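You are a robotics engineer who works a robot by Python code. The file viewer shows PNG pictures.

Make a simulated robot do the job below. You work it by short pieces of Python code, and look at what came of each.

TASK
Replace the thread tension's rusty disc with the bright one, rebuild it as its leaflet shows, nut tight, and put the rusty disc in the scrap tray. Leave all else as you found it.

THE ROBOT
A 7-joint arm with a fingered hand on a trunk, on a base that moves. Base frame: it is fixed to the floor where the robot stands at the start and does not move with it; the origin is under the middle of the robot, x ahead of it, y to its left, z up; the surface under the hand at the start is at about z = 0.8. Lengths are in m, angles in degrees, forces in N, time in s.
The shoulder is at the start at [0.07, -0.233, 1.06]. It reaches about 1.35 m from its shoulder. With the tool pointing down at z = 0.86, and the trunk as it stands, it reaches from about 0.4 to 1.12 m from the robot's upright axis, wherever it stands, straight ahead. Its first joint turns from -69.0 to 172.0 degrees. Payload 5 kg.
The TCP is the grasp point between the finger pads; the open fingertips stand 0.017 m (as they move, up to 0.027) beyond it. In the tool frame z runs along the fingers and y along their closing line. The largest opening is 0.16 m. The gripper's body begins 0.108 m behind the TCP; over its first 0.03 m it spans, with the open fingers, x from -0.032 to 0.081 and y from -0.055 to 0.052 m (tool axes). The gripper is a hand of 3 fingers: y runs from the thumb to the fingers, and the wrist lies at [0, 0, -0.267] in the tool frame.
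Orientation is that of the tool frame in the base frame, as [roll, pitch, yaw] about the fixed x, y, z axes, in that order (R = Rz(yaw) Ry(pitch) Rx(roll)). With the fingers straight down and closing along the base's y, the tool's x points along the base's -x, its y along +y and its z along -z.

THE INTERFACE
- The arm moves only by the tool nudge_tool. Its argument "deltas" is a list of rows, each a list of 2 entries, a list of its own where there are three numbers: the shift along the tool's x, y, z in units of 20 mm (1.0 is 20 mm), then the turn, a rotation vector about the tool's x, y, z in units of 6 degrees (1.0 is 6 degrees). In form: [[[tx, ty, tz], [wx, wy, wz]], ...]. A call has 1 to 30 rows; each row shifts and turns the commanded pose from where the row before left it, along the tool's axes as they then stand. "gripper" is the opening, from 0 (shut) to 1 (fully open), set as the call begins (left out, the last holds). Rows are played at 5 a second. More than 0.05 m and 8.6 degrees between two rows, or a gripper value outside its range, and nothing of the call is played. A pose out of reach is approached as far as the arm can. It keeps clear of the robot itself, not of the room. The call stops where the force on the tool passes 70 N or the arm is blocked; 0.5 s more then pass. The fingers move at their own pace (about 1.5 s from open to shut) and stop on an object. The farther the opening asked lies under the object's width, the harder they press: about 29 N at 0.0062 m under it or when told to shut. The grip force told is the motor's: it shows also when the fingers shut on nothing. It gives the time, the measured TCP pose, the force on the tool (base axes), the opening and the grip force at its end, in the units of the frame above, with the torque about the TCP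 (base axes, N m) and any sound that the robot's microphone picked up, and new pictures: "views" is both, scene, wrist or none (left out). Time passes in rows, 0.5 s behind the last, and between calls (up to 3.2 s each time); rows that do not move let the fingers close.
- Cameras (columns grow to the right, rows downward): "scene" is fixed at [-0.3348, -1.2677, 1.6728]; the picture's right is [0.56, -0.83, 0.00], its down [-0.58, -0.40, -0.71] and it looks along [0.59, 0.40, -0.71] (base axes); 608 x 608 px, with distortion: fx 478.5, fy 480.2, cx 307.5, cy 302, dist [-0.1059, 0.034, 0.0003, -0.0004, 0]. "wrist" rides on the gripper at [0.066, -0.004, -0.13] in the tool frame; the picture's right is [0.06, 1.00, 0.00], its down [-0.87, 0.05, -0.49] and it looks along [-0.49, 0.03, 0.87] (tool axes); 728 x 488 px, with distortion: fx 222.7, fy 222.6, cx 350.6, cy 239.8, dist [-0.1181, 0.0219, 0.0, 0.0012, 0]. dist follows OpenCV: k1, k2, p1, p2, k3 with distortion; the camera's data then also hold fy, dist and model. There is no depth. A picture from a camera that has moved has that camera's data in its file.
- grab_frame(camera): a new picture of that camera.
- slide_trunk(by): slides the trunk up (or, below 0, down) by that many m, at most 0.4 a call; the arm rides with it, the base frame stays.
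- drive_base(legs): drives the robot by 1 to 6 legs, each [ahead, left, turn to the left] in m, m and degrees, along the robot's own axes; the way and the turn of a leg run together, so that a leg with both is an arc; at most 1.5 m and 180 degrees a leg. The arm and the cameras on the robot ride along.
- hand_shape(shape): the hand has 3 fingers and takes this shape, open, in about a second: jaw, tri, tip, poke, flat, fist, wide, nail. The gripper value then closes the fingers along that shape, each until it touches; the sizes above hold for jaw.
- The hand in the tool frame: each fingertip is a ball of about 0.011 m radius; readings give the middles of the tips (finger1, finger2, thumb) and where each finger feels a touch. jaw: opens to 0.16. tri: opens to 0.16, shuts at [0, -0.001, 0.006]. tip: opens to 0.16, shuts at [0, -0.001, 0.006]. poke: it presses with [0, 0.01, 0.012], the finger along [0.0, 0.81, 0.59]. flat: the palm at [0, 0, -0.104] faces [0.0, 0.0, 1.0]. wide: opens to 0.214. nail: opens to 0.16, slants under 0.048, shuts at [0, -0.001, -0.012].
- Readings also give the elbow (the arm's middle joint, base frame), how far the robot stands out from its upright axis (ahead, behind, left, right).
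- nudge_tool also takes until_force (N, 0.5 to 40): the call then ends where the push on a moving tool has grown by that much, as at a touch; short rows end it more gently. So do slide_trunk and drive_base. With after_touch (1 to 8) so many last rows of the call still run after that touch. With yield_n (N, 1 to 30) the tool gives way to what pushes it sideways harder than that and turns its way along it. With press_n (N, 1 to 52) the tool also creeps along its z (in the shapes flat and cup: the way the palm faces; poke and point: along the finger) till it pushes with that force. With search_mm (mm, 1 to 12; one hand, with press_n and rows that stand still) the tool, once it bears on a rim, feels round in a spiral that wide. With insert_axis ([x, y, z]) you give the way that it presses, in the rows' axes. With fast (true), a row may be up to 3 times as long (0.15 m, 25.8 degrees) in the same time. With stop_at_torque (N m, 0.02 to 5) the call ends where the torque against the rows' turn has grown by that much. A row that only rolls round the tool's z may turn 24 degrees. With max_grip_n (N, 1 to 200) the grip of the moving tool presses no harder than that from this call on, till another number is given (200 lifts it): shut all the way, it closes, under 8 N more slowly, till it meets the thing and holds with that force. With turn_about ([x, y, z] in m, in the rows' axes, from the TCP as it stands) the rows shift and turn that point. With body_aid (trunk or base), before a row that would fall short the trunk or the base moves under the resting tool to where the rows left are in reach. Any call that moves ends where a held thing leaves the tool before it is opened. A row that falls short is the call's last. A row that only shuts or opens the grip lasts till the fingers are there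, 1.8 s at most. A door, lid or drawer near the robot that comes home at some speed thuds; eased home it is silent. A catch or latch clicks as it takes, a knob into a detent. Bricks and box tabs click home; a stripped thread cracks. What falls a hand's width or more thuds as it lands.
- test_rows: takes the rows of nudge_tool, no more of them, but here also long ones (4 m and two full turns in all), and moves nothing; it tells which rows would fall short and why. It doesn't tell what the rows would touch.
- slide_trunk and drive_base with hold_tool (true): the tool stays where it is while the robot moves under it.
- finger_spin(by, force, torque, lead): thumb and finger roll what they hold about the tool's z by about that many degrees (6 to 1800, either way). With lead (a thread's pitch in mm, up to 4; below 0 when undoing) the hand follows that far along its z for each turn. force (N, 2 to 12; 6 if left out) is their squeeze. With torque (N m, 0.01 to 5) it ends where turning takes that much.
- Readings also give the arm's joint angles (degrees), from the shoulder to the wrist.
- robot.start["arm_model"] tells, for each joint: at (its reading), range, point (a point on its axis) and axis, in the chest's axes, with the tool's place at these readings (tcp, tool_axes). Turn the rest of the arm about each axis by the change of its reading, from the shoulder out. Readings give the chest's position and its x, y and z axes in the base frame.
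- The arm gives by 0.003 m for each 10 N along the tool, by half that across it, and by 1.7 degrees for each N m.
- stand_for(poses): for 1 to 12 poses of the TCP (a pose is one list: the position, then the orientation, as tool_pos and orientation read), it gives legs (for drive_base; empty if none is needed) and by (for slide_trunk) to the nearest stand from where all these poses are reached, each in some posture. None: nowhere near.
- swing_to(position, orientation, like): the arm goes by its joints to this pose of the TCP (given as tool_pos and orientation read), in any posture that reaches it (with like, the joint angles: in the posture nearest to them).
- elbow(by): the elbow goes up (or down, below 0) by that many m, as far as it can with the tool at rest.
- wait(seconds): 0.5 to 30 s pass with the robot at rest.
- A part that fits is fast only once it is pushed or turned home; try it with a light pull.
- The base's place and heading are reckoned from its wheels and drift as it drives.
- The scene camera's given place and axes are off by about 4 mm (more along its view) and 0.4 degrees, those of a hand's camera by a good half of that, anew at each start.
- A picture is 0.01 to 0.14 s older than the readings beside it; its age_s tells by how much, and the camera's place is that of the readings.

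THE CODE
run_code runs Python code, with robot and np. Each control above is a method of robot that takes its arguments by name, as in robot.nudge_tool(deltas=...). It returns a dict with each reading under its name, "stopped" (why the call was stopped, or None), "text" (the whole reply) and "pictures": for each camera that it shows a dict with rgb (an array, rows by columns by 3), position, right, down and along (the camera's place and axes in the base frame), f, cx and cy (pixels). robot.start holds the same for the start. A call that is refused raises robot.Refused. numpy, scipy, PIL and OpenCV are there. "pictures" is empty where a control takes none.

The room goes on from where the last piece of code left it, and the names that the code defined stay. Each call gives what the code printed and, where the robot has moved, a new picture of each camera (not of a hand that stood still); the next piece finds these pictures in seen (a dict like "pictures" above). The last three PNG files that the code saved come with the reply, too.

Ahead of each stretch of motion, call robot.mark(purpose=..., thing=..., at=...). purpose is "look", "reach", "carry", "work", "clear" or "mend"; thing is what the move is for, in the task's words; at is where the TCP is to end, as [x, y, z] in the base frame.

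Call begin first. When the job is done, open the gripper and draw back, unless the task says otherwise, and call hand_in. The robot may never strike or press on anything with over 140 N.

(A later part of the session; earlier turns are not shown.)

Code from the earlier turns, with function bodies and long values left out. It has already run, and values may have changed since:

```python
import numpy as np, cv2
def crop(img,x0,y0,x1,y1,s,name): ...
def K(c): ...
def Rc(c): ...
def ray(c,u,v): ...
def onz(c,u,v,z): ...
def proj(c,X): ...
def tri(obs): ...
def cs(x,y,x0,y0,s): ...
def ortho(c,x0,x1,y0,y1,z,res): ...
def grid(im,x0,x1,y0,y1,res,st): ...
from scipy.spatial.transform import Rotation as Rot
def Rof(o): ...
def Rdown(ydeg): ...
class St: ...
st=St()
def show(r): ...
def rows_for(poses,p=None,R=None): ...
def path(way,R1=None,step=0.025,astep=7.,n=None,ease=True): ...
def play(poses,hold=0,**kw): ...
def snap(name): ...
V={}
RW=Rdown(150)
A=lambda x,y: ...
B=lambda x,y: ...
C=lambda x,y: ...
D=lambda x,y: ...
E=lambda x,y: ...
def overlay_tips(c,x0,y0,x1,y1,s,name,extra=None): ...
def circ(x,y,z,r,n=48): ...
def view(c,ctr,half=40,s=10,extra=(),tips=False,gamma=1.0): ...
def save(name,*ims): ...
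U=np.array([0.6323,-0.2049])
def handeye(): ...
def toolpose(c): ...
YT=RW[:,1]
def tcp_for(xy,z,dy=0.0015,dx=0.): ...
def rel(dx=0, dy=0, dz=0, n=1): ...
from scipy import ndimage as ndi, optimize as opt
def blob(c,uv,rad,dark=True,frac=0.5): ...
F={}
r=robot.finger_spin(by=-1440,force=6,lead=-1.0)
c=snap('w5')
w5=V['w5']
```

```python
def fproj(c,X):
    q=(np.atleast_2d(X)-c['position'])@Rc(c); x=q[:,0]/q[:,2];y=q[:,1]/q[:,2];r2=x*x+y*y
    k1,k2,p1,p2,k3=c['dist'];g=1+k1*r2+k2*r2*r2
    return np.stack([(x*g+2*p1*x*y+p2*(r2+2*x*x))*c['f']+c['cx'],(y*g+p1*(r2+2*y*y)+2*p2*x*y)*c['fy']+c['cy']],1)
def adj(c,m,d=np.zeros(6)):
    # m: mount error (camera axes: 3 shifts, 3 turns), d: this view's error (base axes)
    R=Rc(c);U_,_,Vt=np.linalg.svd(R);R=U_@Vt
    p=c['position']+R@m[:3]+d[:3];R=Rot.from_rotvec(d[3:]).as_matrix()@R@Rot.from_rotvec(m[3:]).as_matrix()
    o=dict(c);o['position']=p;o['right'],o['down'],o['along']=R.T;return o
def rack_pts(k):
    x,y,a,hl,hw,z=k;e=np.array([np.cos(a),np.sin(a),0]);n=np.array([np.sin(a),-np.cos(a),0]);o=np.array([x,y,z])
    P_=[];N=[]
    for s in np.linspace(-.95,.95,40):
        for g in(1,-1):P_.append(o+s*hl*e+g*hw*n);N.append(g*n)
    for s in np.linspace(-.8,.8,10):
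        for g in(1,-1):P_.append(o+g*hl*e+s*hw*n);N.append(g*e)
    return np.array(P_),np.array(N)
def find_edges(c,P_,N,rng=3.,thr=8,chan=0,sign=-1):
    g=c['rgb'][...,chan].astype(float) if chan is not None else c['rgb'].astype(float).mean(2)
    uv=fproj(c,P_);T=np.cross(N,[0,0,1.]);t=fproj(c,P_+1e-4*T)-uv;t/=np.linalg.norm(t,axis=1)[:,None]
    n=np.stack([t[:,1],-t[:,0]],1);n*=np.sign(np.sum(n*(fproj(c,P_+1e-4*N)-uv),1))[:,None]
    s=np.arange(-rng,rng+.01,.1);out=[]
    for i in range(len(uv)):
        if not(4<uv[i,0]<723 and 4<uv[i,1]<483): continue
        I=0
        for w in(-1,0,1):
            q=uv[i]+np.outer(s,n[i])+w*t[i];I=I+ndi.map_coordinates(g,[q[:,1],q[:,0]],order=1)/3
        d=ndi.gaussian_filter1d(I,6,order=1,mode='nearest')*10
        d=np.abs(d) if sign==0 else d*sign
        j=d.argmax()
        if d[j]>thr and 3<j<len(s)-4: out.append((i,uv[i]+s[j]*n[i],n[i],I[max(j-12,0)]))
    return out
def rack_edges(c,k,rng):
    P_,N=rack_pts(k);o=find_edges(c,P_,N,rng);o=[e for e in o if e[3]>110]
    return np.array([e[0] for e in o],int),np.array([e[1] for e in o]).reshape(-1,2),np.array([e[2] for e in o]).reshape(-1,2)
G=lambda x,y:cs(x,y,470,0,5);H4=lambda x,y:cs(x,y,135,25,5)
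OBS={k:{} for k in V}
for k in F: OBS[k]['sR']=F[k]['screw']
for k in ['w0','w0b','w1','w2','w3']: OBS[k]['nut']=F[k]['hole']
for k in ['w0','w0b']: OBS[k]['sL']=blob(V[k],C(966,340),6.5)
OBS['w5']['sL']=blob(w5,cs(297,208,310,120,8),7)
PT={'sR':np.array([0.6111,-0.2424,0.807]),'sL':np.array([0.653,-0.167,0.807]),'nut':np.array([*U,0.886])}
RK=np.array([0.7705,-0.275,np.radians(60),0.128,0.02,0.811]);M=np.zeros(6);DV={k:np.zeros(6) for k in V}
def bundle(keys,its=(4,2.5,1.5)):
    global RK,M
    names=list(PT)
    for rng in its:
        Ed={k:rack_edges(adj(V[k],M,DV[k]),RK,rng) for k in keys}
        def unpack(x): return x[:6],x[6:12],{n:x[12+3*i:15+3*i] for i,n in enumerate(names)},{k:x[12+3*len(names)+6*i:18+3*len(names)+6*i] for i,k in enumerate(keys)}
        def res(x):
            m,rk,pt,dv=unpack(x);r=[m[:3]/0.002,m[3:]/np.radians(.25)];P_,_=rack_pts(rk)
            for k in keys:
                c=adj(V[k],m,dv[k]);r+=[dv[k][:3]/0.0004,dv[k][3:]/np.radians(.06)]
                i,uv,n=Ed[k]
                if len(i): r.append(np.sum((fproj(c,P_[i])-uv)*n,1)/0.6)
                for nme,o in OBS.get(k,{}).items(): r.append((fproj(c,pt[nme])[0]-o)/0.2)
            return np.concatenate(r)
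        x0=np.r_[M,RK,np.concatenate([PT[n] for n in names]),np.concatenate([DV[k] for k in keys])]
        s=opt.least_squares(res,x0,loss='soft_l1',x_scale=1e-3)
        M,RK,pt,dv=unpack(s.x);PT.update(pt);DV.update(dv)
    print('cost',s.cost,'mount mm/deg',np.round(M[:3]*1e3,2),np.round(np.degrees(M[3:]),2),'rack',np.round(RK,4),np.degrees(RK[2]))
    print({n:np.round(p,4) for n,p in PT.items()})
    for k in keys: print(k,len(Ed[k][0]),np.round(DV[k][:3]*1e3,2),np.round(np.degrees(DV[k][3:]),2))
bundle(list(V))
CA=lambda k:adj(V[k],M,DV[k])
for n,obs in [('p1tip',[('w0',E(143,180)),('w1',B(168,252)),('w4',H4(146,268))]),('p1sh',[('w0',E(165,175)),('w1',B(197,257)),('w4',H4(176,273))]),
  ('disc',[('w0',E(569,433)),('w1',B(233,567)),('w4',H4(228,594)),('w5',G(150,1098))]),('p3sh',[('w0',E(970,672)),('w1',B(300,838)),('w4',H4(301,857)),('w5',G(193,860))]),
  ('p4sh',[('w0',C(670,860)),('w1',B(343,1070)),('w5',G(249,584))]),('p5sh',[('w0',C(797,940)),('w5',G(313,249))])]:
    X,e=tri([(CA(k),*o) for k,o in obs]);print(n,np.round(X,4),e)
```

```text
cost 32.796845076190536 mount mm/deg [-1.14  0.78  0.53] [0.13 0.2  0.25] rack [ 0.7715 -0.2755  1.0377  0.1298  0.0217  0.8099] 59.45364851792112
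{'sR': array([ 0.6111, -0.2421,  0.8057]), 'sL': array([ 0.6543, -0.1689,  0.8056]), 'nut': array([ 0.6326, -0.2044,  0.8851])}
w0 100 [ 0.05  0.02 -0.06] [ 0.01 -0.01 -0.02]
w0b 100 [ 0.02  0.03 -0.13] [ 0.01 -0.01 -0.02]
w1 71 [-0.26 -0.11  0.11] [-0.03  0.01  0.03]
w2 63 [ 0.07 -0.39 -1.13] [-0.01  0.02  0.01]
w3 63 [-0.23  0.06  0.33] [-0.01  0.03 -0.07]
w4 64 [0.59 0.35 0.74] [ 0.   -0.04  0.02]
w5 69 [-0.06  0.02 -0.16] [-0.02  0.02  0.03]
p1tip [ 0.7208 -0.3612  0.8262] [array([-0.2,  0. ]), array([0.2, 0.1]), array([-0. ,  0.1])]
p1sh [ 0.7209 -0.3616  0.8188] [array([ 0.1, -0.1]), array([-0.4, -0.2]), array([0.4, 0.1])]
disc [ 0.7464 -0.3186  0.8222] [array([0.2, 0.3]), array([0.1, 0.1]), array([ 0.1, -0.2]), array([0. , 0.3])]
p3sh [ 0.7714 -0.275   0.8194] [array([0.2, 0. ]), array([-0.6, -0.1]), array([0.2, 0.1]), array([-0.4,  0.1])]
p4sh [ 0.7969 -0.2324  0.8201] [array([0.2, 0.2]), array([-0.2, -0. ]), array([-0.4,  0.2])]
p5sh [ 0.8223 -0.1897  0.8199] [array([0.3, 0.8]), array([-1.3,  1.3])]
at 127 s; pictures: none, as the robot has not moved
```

```python
def peg(i): return RK[:2]+(i-3)*0.05*np.array([np.cos(RK[2]),np.sin(RK[2])])
def truetool(k):
    p,R=toolpose(V[k]);return p+DV[k][:3],Rot.from_rotvec(DV[k][3:]).as_matrix()@R
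def intool(k,uv,tz):
    c=CA(k);p,R=truetool(k);o,d=ray(c,*uv);o=R.T@(o-p);d=R.T@d;return o+d*(tz-o[2])/d[2]
def sync(k): st.p,st.R=truetool(k)
h=blob(w5,cs(348,876,310,120,8),9);nut_t=intool('w5',h,0.001);print(h,nut_t)
sync('w5');print(st.p)
def bez(p0,p1,p2,p3,n=40):
    t=np.linspace(0,1,n)[:,None];return list((1-t)**3*p0+3*(1-t)**2*t*p1+3*(1-t)*t*t*p2+t**3*p3)
def arc(goal,up,zc,down=None,R1=None,step=0.03,astep=7.8,lift_step=0.008,n=None):
    # straight up by `up`, curve through about height zc, come down on the goal
    goal=np.array(goal,float);p0=st.p.copy();R0=st.R.copy()
    nl=int(np.ceil(up/lift_step)) if up>0 else 0
    ps=[(p0+[0,0,up*(i+1)/nl],R0) for i in range(nl)]
    a=p0+[0,0,up];b=np.r_[a[:2],max(zc,a[2])];d=np.r_[goal[:2],max(zc if down is None else down,goal[2])]
    st.p=a
    ps+=path(bez(a,b,d,goal)[1:],R1,step=step,astep=astep,n=n)
    st.p=p0
    return ps
goal=tcp_for(peg(5),0.856,dy=nut_t[1],dx=nut_t[0])
ps=arc(goal,0.012,0.93,0.92,RW,astep=8.3,lift_step=0.006)
print(len(ps),robot.test_rows(deltas=rows_for(ps))['text'])
robot.mark(purpose='carry',thing='the nut, to a rack peg',at=list(goal-[0,0,0.021]))
r=play(ps)
c=snap('w6');DV['w6']=np.zeros(6);bundle(list(V),its=(4,2))
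print(truetool('w6'))
save('a.png',view(CA('w6'),[352,205],70,7,[circ(*peg(5),0.82,0.0065),circ(*peg(4),0.82,0.0065),[[*peg(5),0.828]]]))
```

```text
[353.1298808  228.97123573] [-0.00090191  0.00130018  0.001     ]
[ 0.6319902  -0.2044354   0.89666602]
28 every row is in reach
fingertips at the last pose, as now bent (base frame): [[0.802, -0.197, 0.849], [0.817, -0.171, 0.85], [0.841, -0.203, 0.852]]
{'stopped': None, 'clock': 133.0, 'tool_pos': [0.8215, -0.1927, 0.8566], 'orientation': [-179.9, 0.4, -120.1], 'ft_force': [0.9, 0.6, -0.1], 'wrist_torque': [-0.02, -0.01, -0.02], 'finger_gap': 0.0145, 'gripper_force': 28.7, 'fingertips': [[0.0145, 0.0128, 0.0062], [-0.015, 0.0139, 0.0059], [0.0003, -0.0197, 0.0044]]}
    touch: [[0.0092, 0.0093, 0.006], [-0.0103, 0.0091, 0.0064], [-0.0022, -0.0119, 0.0039]]
    joint angles: [121.2, 30.2, -120.1, 94.8, -74.3, 25.0, 1.1]
    joints allow a turn about the tool's z of: [170.0, -180.0]
   cmd [ 0.823  -0.1908  0.856 ] err mm [-1.5 -1.9  0.6]
cost 62.00761636569453 mount mm/deg [-1.62  0.59  0.31] [0.12 0.39 0.11] rack [ 0.7718 -0.275   1.0409  0.1302  0.0217  0.8094] 59.637075083490096
{'sR': array([ 0.611 , -0.2423,  0.8055]), 'sL': array([ 0.6539, -0.1685,  0.8048]), 'nut': array([ 0.6325, -0.2047,  0.8853])}
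w0 100 [ 0.25  0.14 -0.08] [ 0.03 -0.02 -0.03]
w0b 100 [ 0.22  0.16 -0.15] [ 0.03 -0.03 -0.03]
w1 71 [-0.25 -0.17  0.08] [-0.03  0.01  0.02]
w2 64 [ 0.04 -0.37 -1.21] [-0.01  0.02  0.01]
w3 64 [-0.25  0.09  0.25] [-0.    0.03 -0.09]
w4 65 [0.54 0.37 0.65] [ 0.01 -0.04  0.01]
w5 69 [-0.29  0.13 -0.27] [0.   0.06 0.03]
w6 43 [-0.1  -0.58  0.21] [-0.04  0.02  0.05]
(array([ 0.82200252, -0.19326478,  0.85583666]), array([[-0.49894141, -0.86662668,  0.00395736],
       [-0.8666231 ,  0.49895359,  0.00311825],
       [-0.00467689, -0.00187372, -0.99998731]]))
view origin 282 135 scale 7
at 133 s; pictures: scene, wrist, a.png
```

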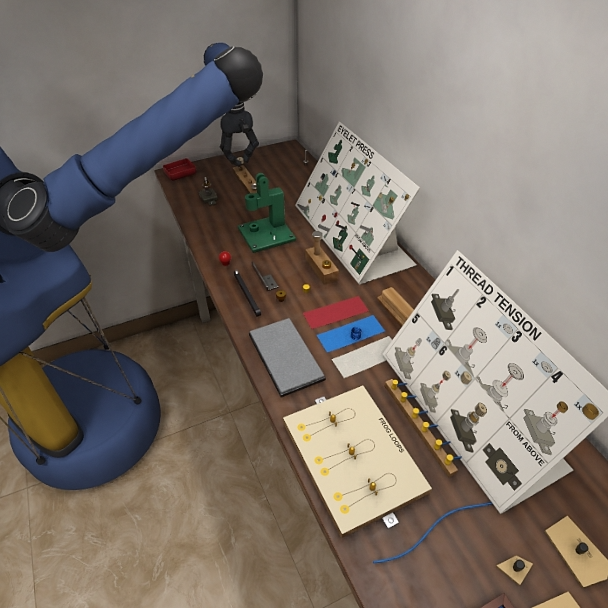

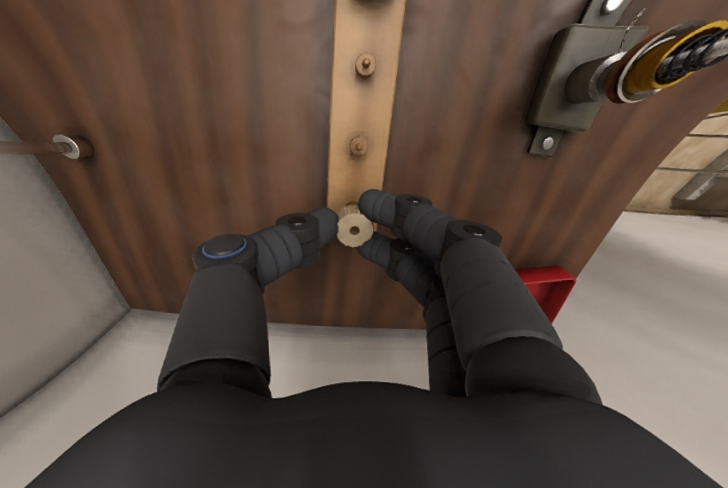

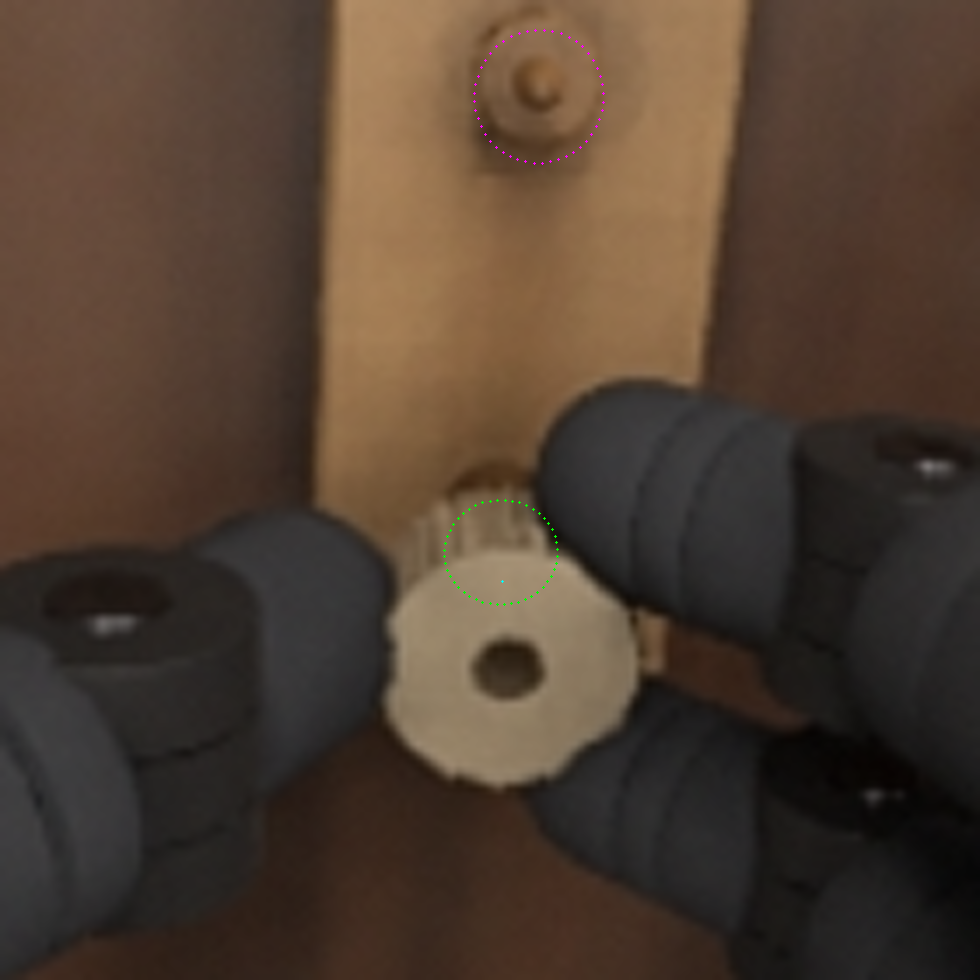

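```python
w6=V['w6']
crop(w6['rgb'],560,0,728,120,8,'a.png')
save('b.png',view(w6,[365,65],20,20),view(w6,[358,146],20,20))
```

```text
view origin 345 45 scale 20
view origin 338 126 scale 20
at 133 s; pictures: a.png, b.png
```

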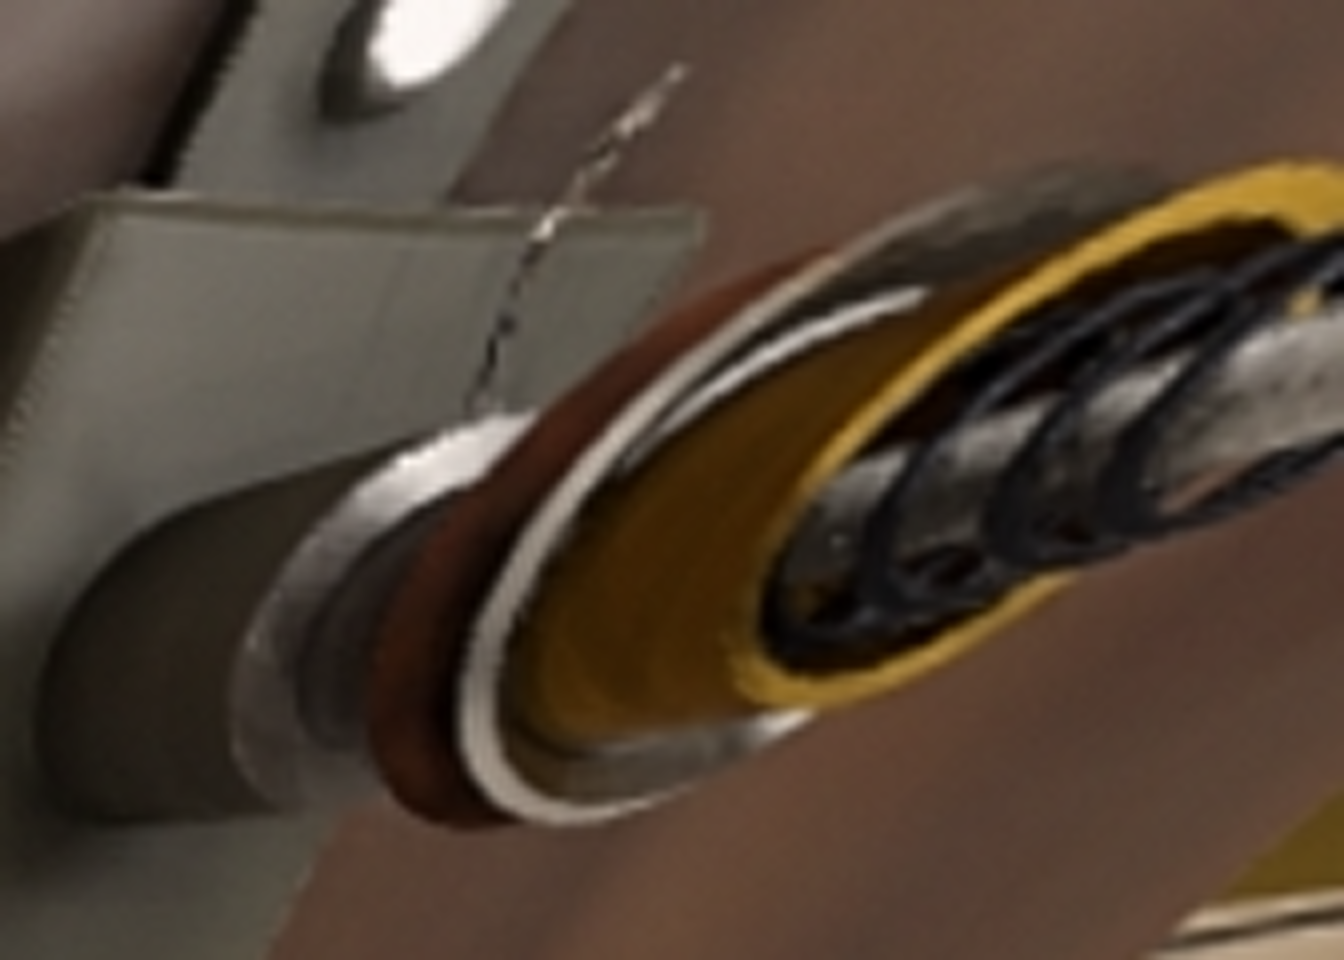

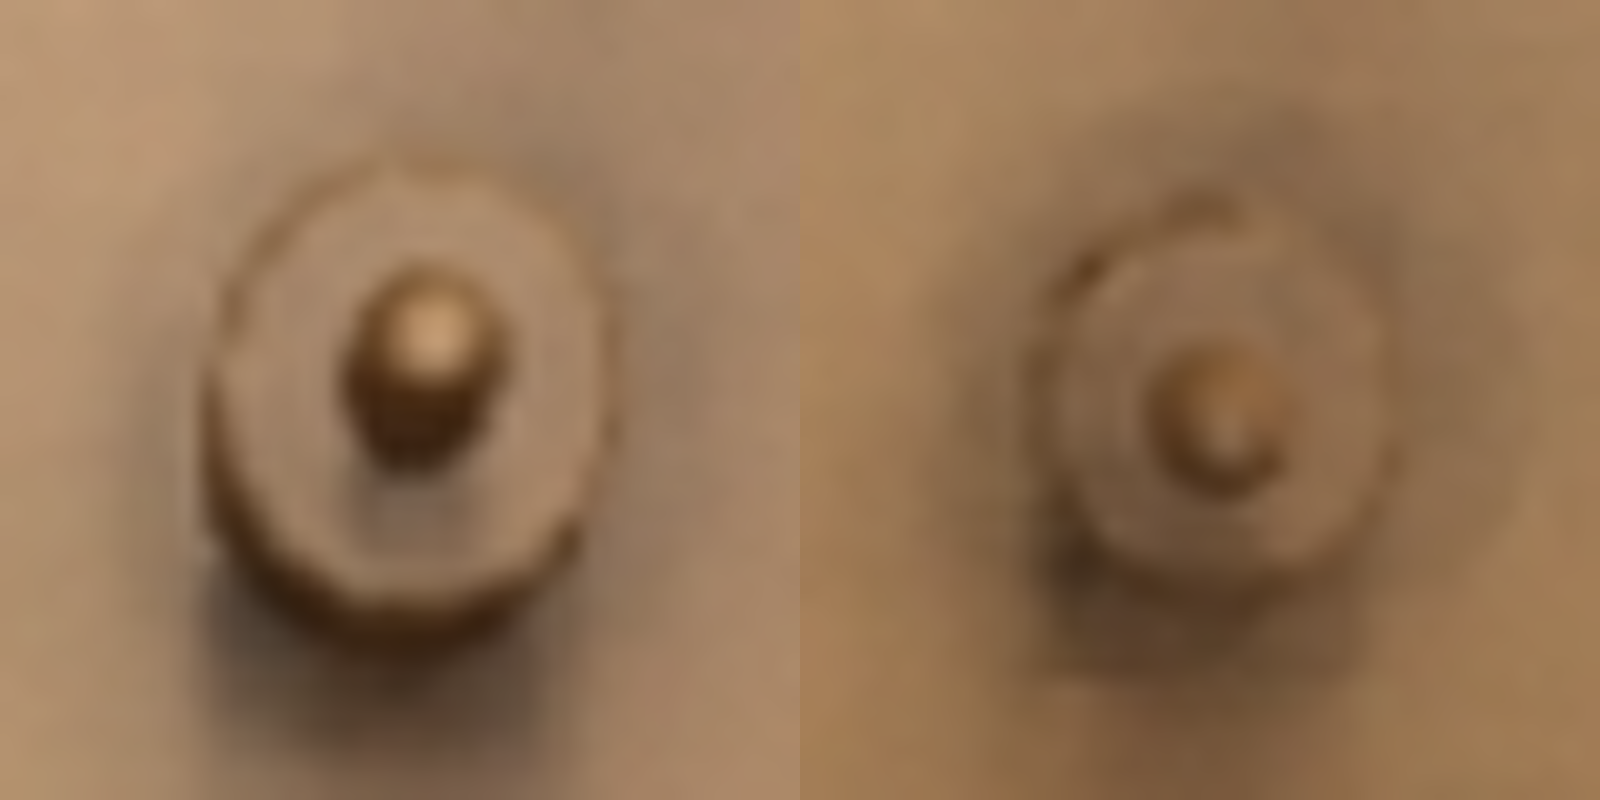

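```python
for n,obs in [('p1sh',[('w0',E(165,175)),('w1',B(197,257)),('w4',H4(176,273))]),
  ('p3sh',[('w0',E(970,672)),('w1',B(300,838)),('w4',H4(301,857)),('w5',G(193,860)),('w6',cs(414,387,345,45,20))]),
  ('p4sh',[('w0',C(670,860)),('w1',B(343,1070)),('w5',G(249,584)),('w6',cs(1220-800,402,338,126,20))])]:
    for k,o in obs: OBS.setdefault(k,{})[n]=np.array(o)
PT.update(p1sh=np.array([0.7209,-0.3616,0.82]),p3sh=np.array([0.7714,-0.275,0.82]),p4sh=np.array([0.7969,-0.2324,0.82]))
OBS['w6']['sL']=blob(w6,(548,143),8);print(OBS['w6']['sL'])
bundle(list(V),its=(2,1.5))
print([np.round(peg(i),4) for i in range(1,6)])
h=blob(w6,cs(508,668,282,135,7),9);nut_t=intool('w6',h,0.001);print(h,nut_t)
p,R=truetool('w6');print(p,p+R@(nut_t+[0,0,0.014]))
save('a.png',view(CA('w6'),[352,205],70,7,[circ(*peg(5),0.82,0.0065),circ(*peg(4),0.82,0.0065),circ(*peg(5),0.81,0.0065),circ(0,0,nut_t[2],0.012)@R.T+p+R@[nut_t[0],nut_t[1],0],circ(0,0,nut_t[2]+0.014,0.012)@R.T+p+R@[nut_t[0],nut_t[1],0]]))
```

```text
[547.83700188 142.57495873]
cost 48.790474465008764 mount mm/deg [-1.54  0.91  0.65] [0.16 0.22 0.38] rack [ 0.7712 -0.2756  1.0359  0.1296  0.0216  0.8102] 59.35298383161981
{'sR': array([ 0.6112, -0.2422,  0.8064]), 'sL': array([ 0.6542, -0.1689,  0.8055]), 'nut': array([ 0.6328, -0.2047,  0.8857]), 'p1sh': array([ 0.7206, -0.3615,  0.8192]), 'p3sh': array([ 0.7713, -0.2755,  0.8195]), 'p4sh': array([ 0.7968, -0.2326,  0.8203])}
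w0 100 [-0.06  0.   -0.09] [ 0.01  0.   -0.01]
w0b 100 [-0.09  0.01 -0.22] [ 0.01  0.   -0.01]
w1 69 [-0.22 -0.17  0.16] [-0.02  0.01  0.01]
w2 63 [ 0.05 -0.36 -1.09] [-0.01  0.02  0.01]
w3 63 [-0.25  0.11  0.36] [-0.    0.03 -0.09]
w4 64 [0.56 0.38 0.68] [ 0.01 -0.05  0.01]
w5 70 [-0.   -0.08 -0.24] [-0.02  0.02  0.01]
w6 41 [0.19 0.11 0.1 ] [ 0.   -0.    0.03]
[array([ 0.7202, -0.3616]), array([ 0.7457, -0.3186]), array([ 0.7712, -0.2756]), array([ 0.7967, -0.2326]), array([ 0.8222, -0.1896])]
[354.19422449 230.07052315] [-0.00165906  0.00163546  0.001     ]
[ 0.82228711 -0.19258119  0.85572484] [ 0.82176307 -0.19026837  0.84073139]
view origin 282 135 scale 7
at 133 s; pictures: a.png
```

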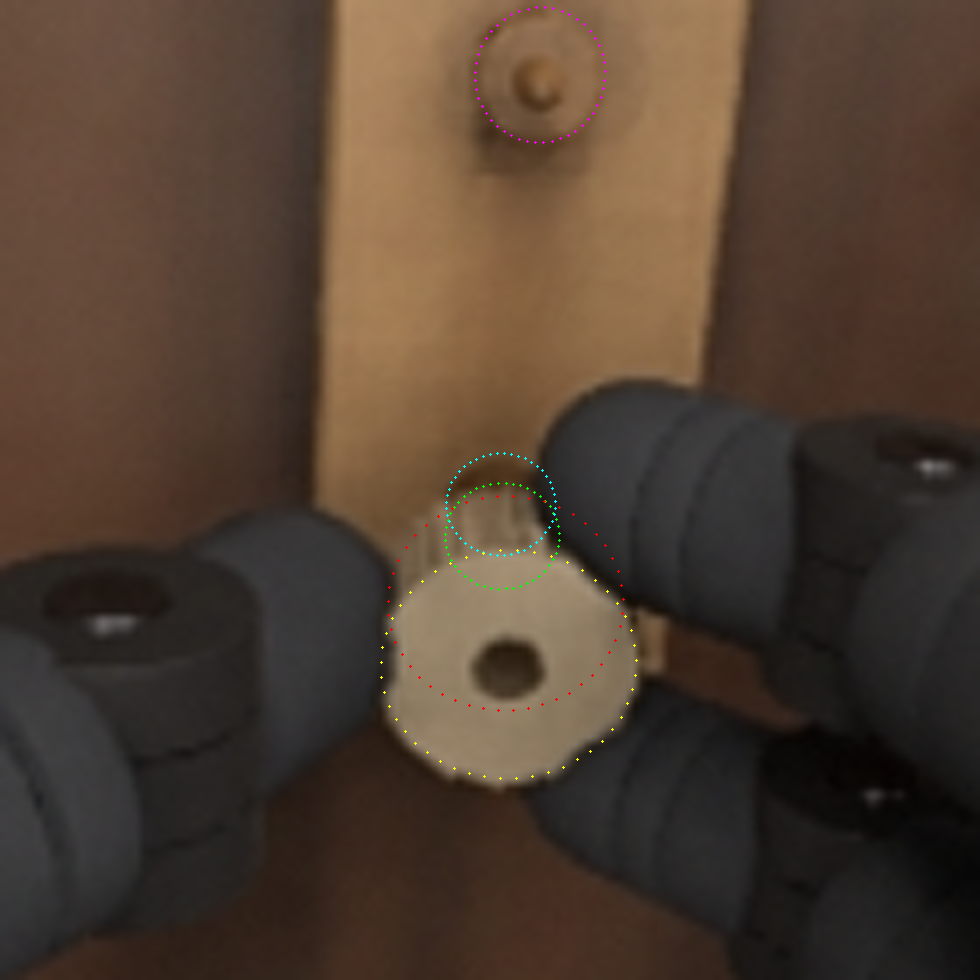

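```python
sync('w6')
g=st.p+[0.0006,0.0009,0];g[2]=0.831
ps=[(np.r_[g[:2],z],RW) for z in (0.850,0.844,0.839,0.835,0.833,0.831)]
r=play(ps,until_force=3,max_grip_n=10)
c=snap('w7');DV['w7']=np.zeros(6);print(toolpose(c)[0])
save('a.png',view(CA('w7'),[352,205],70,7,[circ(*peg(5),0.834,0.012),circ(*peg(4),0.82,0.0065)]))
```

```text
{'stopped': "stopped in row 4: the force on the tool changed by as much as was asked; the commanded pose now lies on the row's line, as far along as the tool got", 'clock': 134.4, 'tool_pos': [0.8231, -0.1909, 0.8423], 'orientation': [-179.8, -0.5, -120.0], 'ft_force': [-0.8, 1.4, -0.2], 'wrist_torque': [0.01, 0.04, 0.01], 'finger_gap': 0.0133, 'gripper_force': 11.1, 'fingertips': [[0.0145, 0.0128, 0.0062], [-0.0149, 0.0154, 0.0059], [0.0, -0.021, 0.0043]]}
    touch: [[0.0077, 0.0096, 0.0057], [-0.0089, 0.0089, 0.0057], [-0.002, -0.0119, 0.0049]]
    joint angles: [120.2, 29.7, -120.2, 94.5, -74.3, 24.3, 1.2]
    joints allow a turn about the tool's z of: [170.0, -180.0]
    stopped in row 4: the force on the tool changed by as much as was asked; the commanded pose now lies on the row's line, as far along as the tool got
   cmd [ 0.8229 -0.1917  0.831 ] err mm [ 0.2  0.8 11.3]
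[ 0.82367744 -0.19107731  0.84260407]
view origin 282 135 scale 7
at 134 s; pictures: scene, wrist, a.png
```

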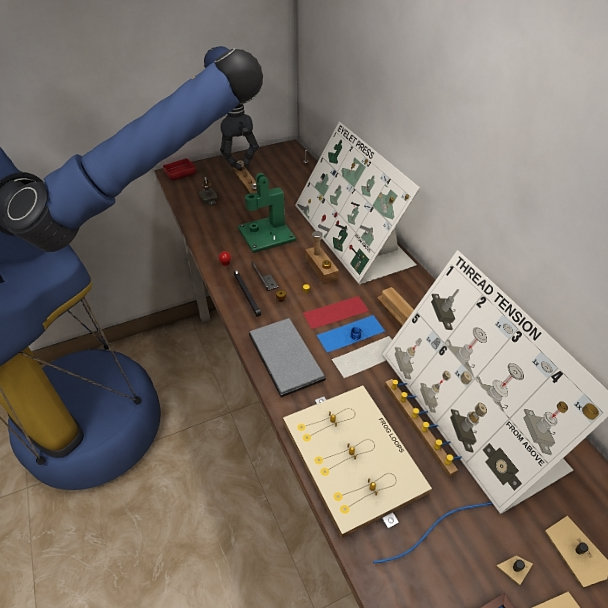

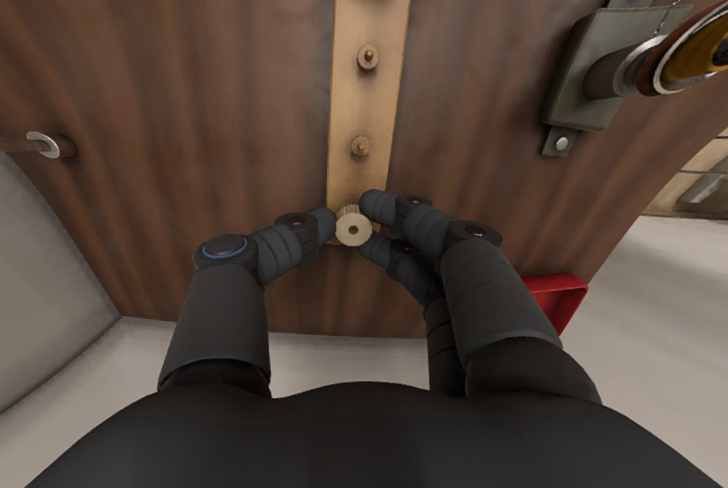

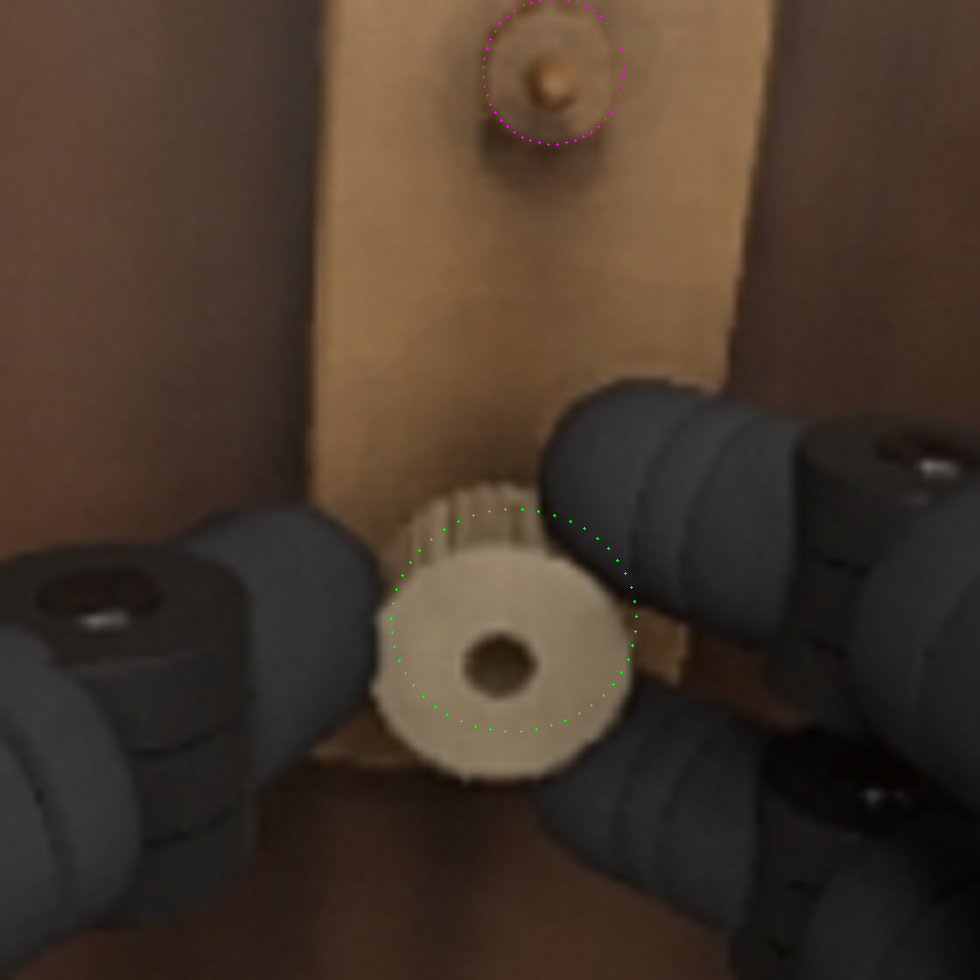

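```python
def ringfit(c,ctr,z,r,rng=2.,thr=3,chan=0,sign=-1,free_r=False,mask=None,its=3,verbose=True):
    x=np.array([ctr[0],ctr[1],r]);th=np.linspace(0,2*np.pi,60,endpoint=False)
    if mask is not None: th=th[mask(np.degrees(th))]
    N=np.stack([np.cos(th),np.sin(th),0*th],1)
    pts=lambda x:np.array([x[0],x[1],z])+x[2]*N
    for it in range(its):
        o=find_edges(c,pts(x),N,rng if it==0 else min(rng,1.5),thr,chan,sign)
        i=[e[0] for e in o];uv=np.array([e[1] for e in o]);n=np.array([e[2] for e in o])
        f=lambda y:np.r_[np.sum((fproj(c,pts(y)[i])-uv)*n,1),(y[2]-r)*(1 if free_r else 1e5)]
        s=opt.least_squares(f,x,loss='soft_l1',f_scale=0.3,x_scale=1e-3);x=s.x
    if verbose: print('ring',np.round(x,5),'n',len(i),'rms',np.round(np.sqrt(np.mean(s.fun[:-1]**2)),2))
    return x
def localize(k,its=(3,1.5)):
    DV.setdefault(k,np.zeros(6));P_,_=rack_pts(RK)
    for rng in its:
        i,uv,n=rack_edges(CA(k),RK,rng)
        def res(d):
            c=adj(V[k],M,d);r=[d[:3]/0.0005,d[3:]/np.radians(.06)]
            if len(i): r.append(np.sum((fproj(c,P_[i])-uv)*n,1)/0.6)
            for nme,o in OBS.get(k,{}).items(): r.append((fproj(c,PT[nme])[0]-o)/0.25)
            return np.concatenate(r)
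        s=opt.least_squares(res,DV[k],loss='soft_l1',x_scale=1e-3);DV[k]=s.x
    p,R=truetool(k);print(k,'edges',len(i),'cost',round(s.cost,1),'dv',np.round(DV[k][:3]*1e3,2),'tool',np.round(p,4),'tilt xy deg',np.round(np.degrees(R[:2,2]),2))
def autoobs(k,names):
    OBS.setdefault(k,{});c=CA(k)
    for n in names:
        uv=fproj(c,PT[n])[0]
        if n[0]=='s':
            d=np.linalg.norm(PT[n]-c['position']);OBS[k][n]=blob(V[k],uv,max(6.5,1.75/d))
        else:
            x=ringfit(c,PT[n],PT[n][2],0.0063,rng=2.5,thr=1.5,free_r=True);OBS[k][n]=fproj(c,[x[0],x[1],PT[n][2]])[0]
        print(n,np.round(OBS[k][n]-uv,2))
autoobs('w7',['sL','p3sh','p4sh']);localize('w7')
h=blob(V['w7'],cs(500,665,282,135,7),9);nut_t=intool('w7',h,0.000);print(h,nut_t)
p,R=truetool('w7');q=p+R@(nut_t+[0,0,0.014]);print(q,'offset from peg, tool axes mm',RW.T[:2,:2]@(q[:2]-peg(5))*1e3)
save('a.png',view(CA('w7'),[352,205],70,7,[circ(*peg(5),0.842,0.012),circ(*peg(5),0.828,0.012),circ(*peg(4),0.82,0.0065)]))
```

```text
sL [-0.33  0.14]
ring [ 0.77145 -0.27538  0.00591] n 60 rms 0.32
p3sh [-0.13  0.29]
ring [ 0.79713 -0.23229  0.00584] n 60 rms 0.29
p4sh [-0.21  0.67]
w7 edges 40 cost 9.7 dv [-0.14 -0.15 -0.12] tool [ 0.8235 -0.1912  0.8425] tilt xy deg [ 0.02 -0.48]
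[352.93030449 229.51935211] [-0.00074927  0.00070369  0.        ]
[ 0.82330865 -0.1903394   0.82847697] offset from peg, tool axes mm [ 0.08715961 -1.38469097]
view origin 282 135 scale 7
at 134 s; pictures: a.png
```

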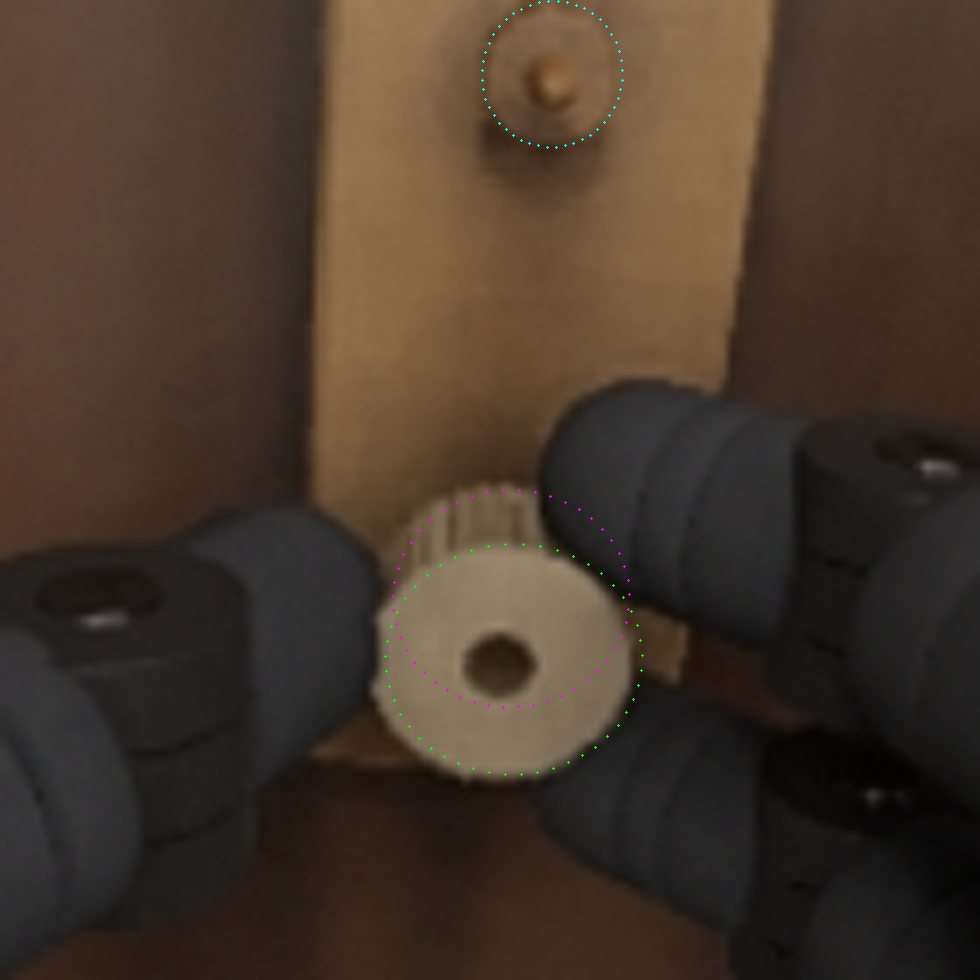

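```python
def tiltR(tx,ty):  # leans tool z towards base +x by tx, +y by ty (deg)
    return Rot.from_rotvec(np.radians([ty,-tx,0])).as_matrix()
st.p=truetool('w7')[0];st.R=tiltR(0,-0.3)@RW
g=st.p+0.0013*YT
ps=[(np.r_[g[:2],z],RW) for z in (0.8425,0.840,0.838,0.836,0.834,0.832,0.831)]
r=play(ps,until_force=4)
c=snap('w8');DV['w8']=np.zeros(6);autoobs('w8',['sL','p3sh','p4sh']);localize('w8')
save('a.png',view(CA('w8'),[352,205],70,7,[circ(*peg(5),0.834,0.012),circ(*peg(4),0.82,0.006)]))
```

```text
{'stopped': "stopped in row 5: the force on the tool changed by as much as was asked; the commanded pose now lies on the row's line, as far along as the tool got", 'clock': 136.0, 'tool_pos': [0.8232, -0.19, 0.841], 'orientation': [179.6, 0.0, -120.0], 'ft_force': [0.5, -0.9, 1.8], 'wrist_torque': [-0.02, -0.02, 0.04], 'finger_gap': 0.014, 'gripper_force': 10.3, 'fingertips': [[0.0145, 0.0128, 0.0062], [-0.0149, 0.0137, 0.0053], [-0.0003, -0.0221, 0.0052]]}
    touch: [[0.0085, 0.0085, 0.0059], [-0.009, 0.0089, 0.0064], [-0.0015, -0.013, 0.0054]]
    joint angles: [119.9, 29.9, -120.0, 94.4, -74.2, 24.5, 1.1]
    joints allow a turn about the tool's z of: [170.0, -180.0]
    stopped in row 5: the force on the tool changed by as much as was asked; the commanded pose now lies on the row's line, as far along as the tool got
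   cmd [ 0.8224 -0.1906  0.831 ] err mm [ 0.8  0.6 10. ]
sL [ 0.9  -2.04]
ring [ 0.77034 -0.27695  0.00593] n 60 rms 0.21
p3sh [ 0.46 -3.48]
ring [ 0.796   -0.23393  0.00589] n 60 rms 0.35
p4sh [ 0.25 -2.52]
w8 edges 41 cost 10.2 dv [ 0.8   1.36 -0.18] tool [ 0.8232 -0.1905  0.8404] tilt xy deg [-0.35  0.05]
view origin 282 135 scale 7
at 136 s; pictures: scene, wrist, a.png
```

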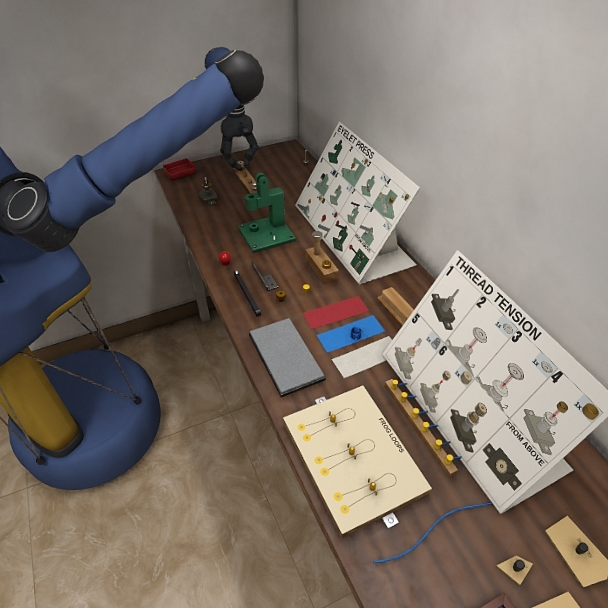

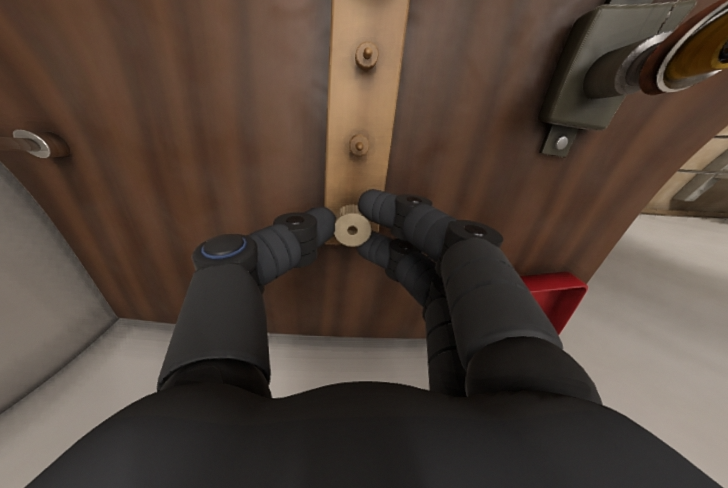

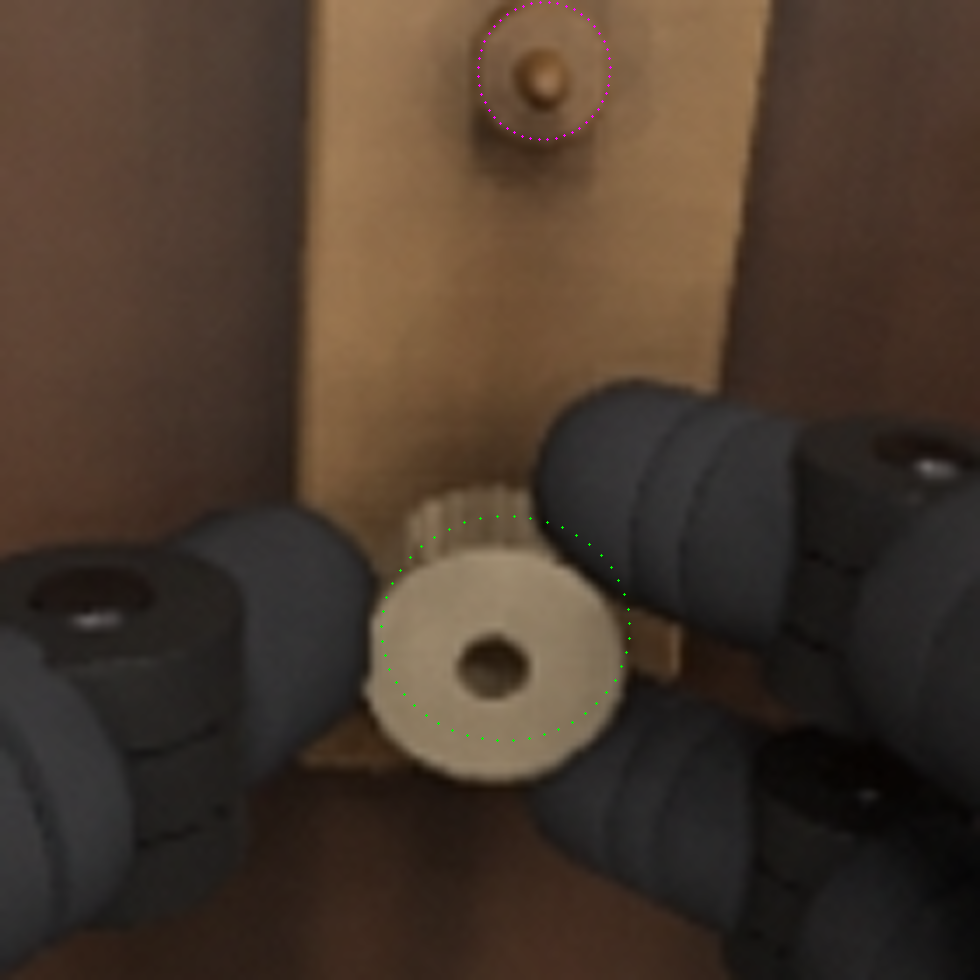

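```python
ex=[circ(*peg(1),0.82,0.006),circ(*peg(1),0.82,0.0025,20),circ(*peg(1),0.826,0.0025,20),[[*peg(1),z] for z in (0.826,0.828,0.83)]]
save('a.png',view(CA('w3'),[*peg(1),0.82],18,22,ex),view(CA('w2'),[*peg(1),0.82],18,22))
c=CA('w8')
for k in ['w2','w3','w4']:
    x=ringfit(CA(k),U,0.8857+(0.002 if k=='w4' else 0),0.012,chan=2,free_r=True,mask=lambda t:(t>-30+360)|(t<150))
for z in (0.838,0.841,0.844):
    x=ringfit(c,onz(c,*cs(494,666,282,135,7),z),z,0.012,chan=2,free_r=True,mask=lambda t:(t>20)&(t<90)|(t>310)|(t>130)&(t<170)|(t>215)&(t<270))
    print(z,RW.T[:2,:2]@(x[:2]-peg(5))*1e3)
save('b.png',view(CA('w7'),[352,225],28,14,gamma=0.8),view(c,[352,225],28,14,gamma=0.8))
```

```text
view origin 149 62 scale 22
view origin 146 59 scale 22
ring [ 0.63279 -0.20465  0.01234] n 30 rms 0.15
ring [ 0.63277 -0.20477  0.01236] n 30 rms 0.15
ring [ 0.63282 -0.20479  0.01227] n 30 rms 0.14
ring [ 0.82402 -0.18833  0.01229] n 35 rms 0.25
0.838 [-2.0079418  -0.99226944]
ring [ 0.8234  -0.18971  0.01201] n 35 rms 0.25
0.841 [-0.50549488 -1.14347281]
ring [ 0.82276 -0.19109  0.01173] n 35 rms 0.25
0.844 [ 1.0060963  -1.28744971]
view origin 324 197 scale 14
view origin 324 197 scale 14
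at 136 s; pictures: a.png, b.png
```

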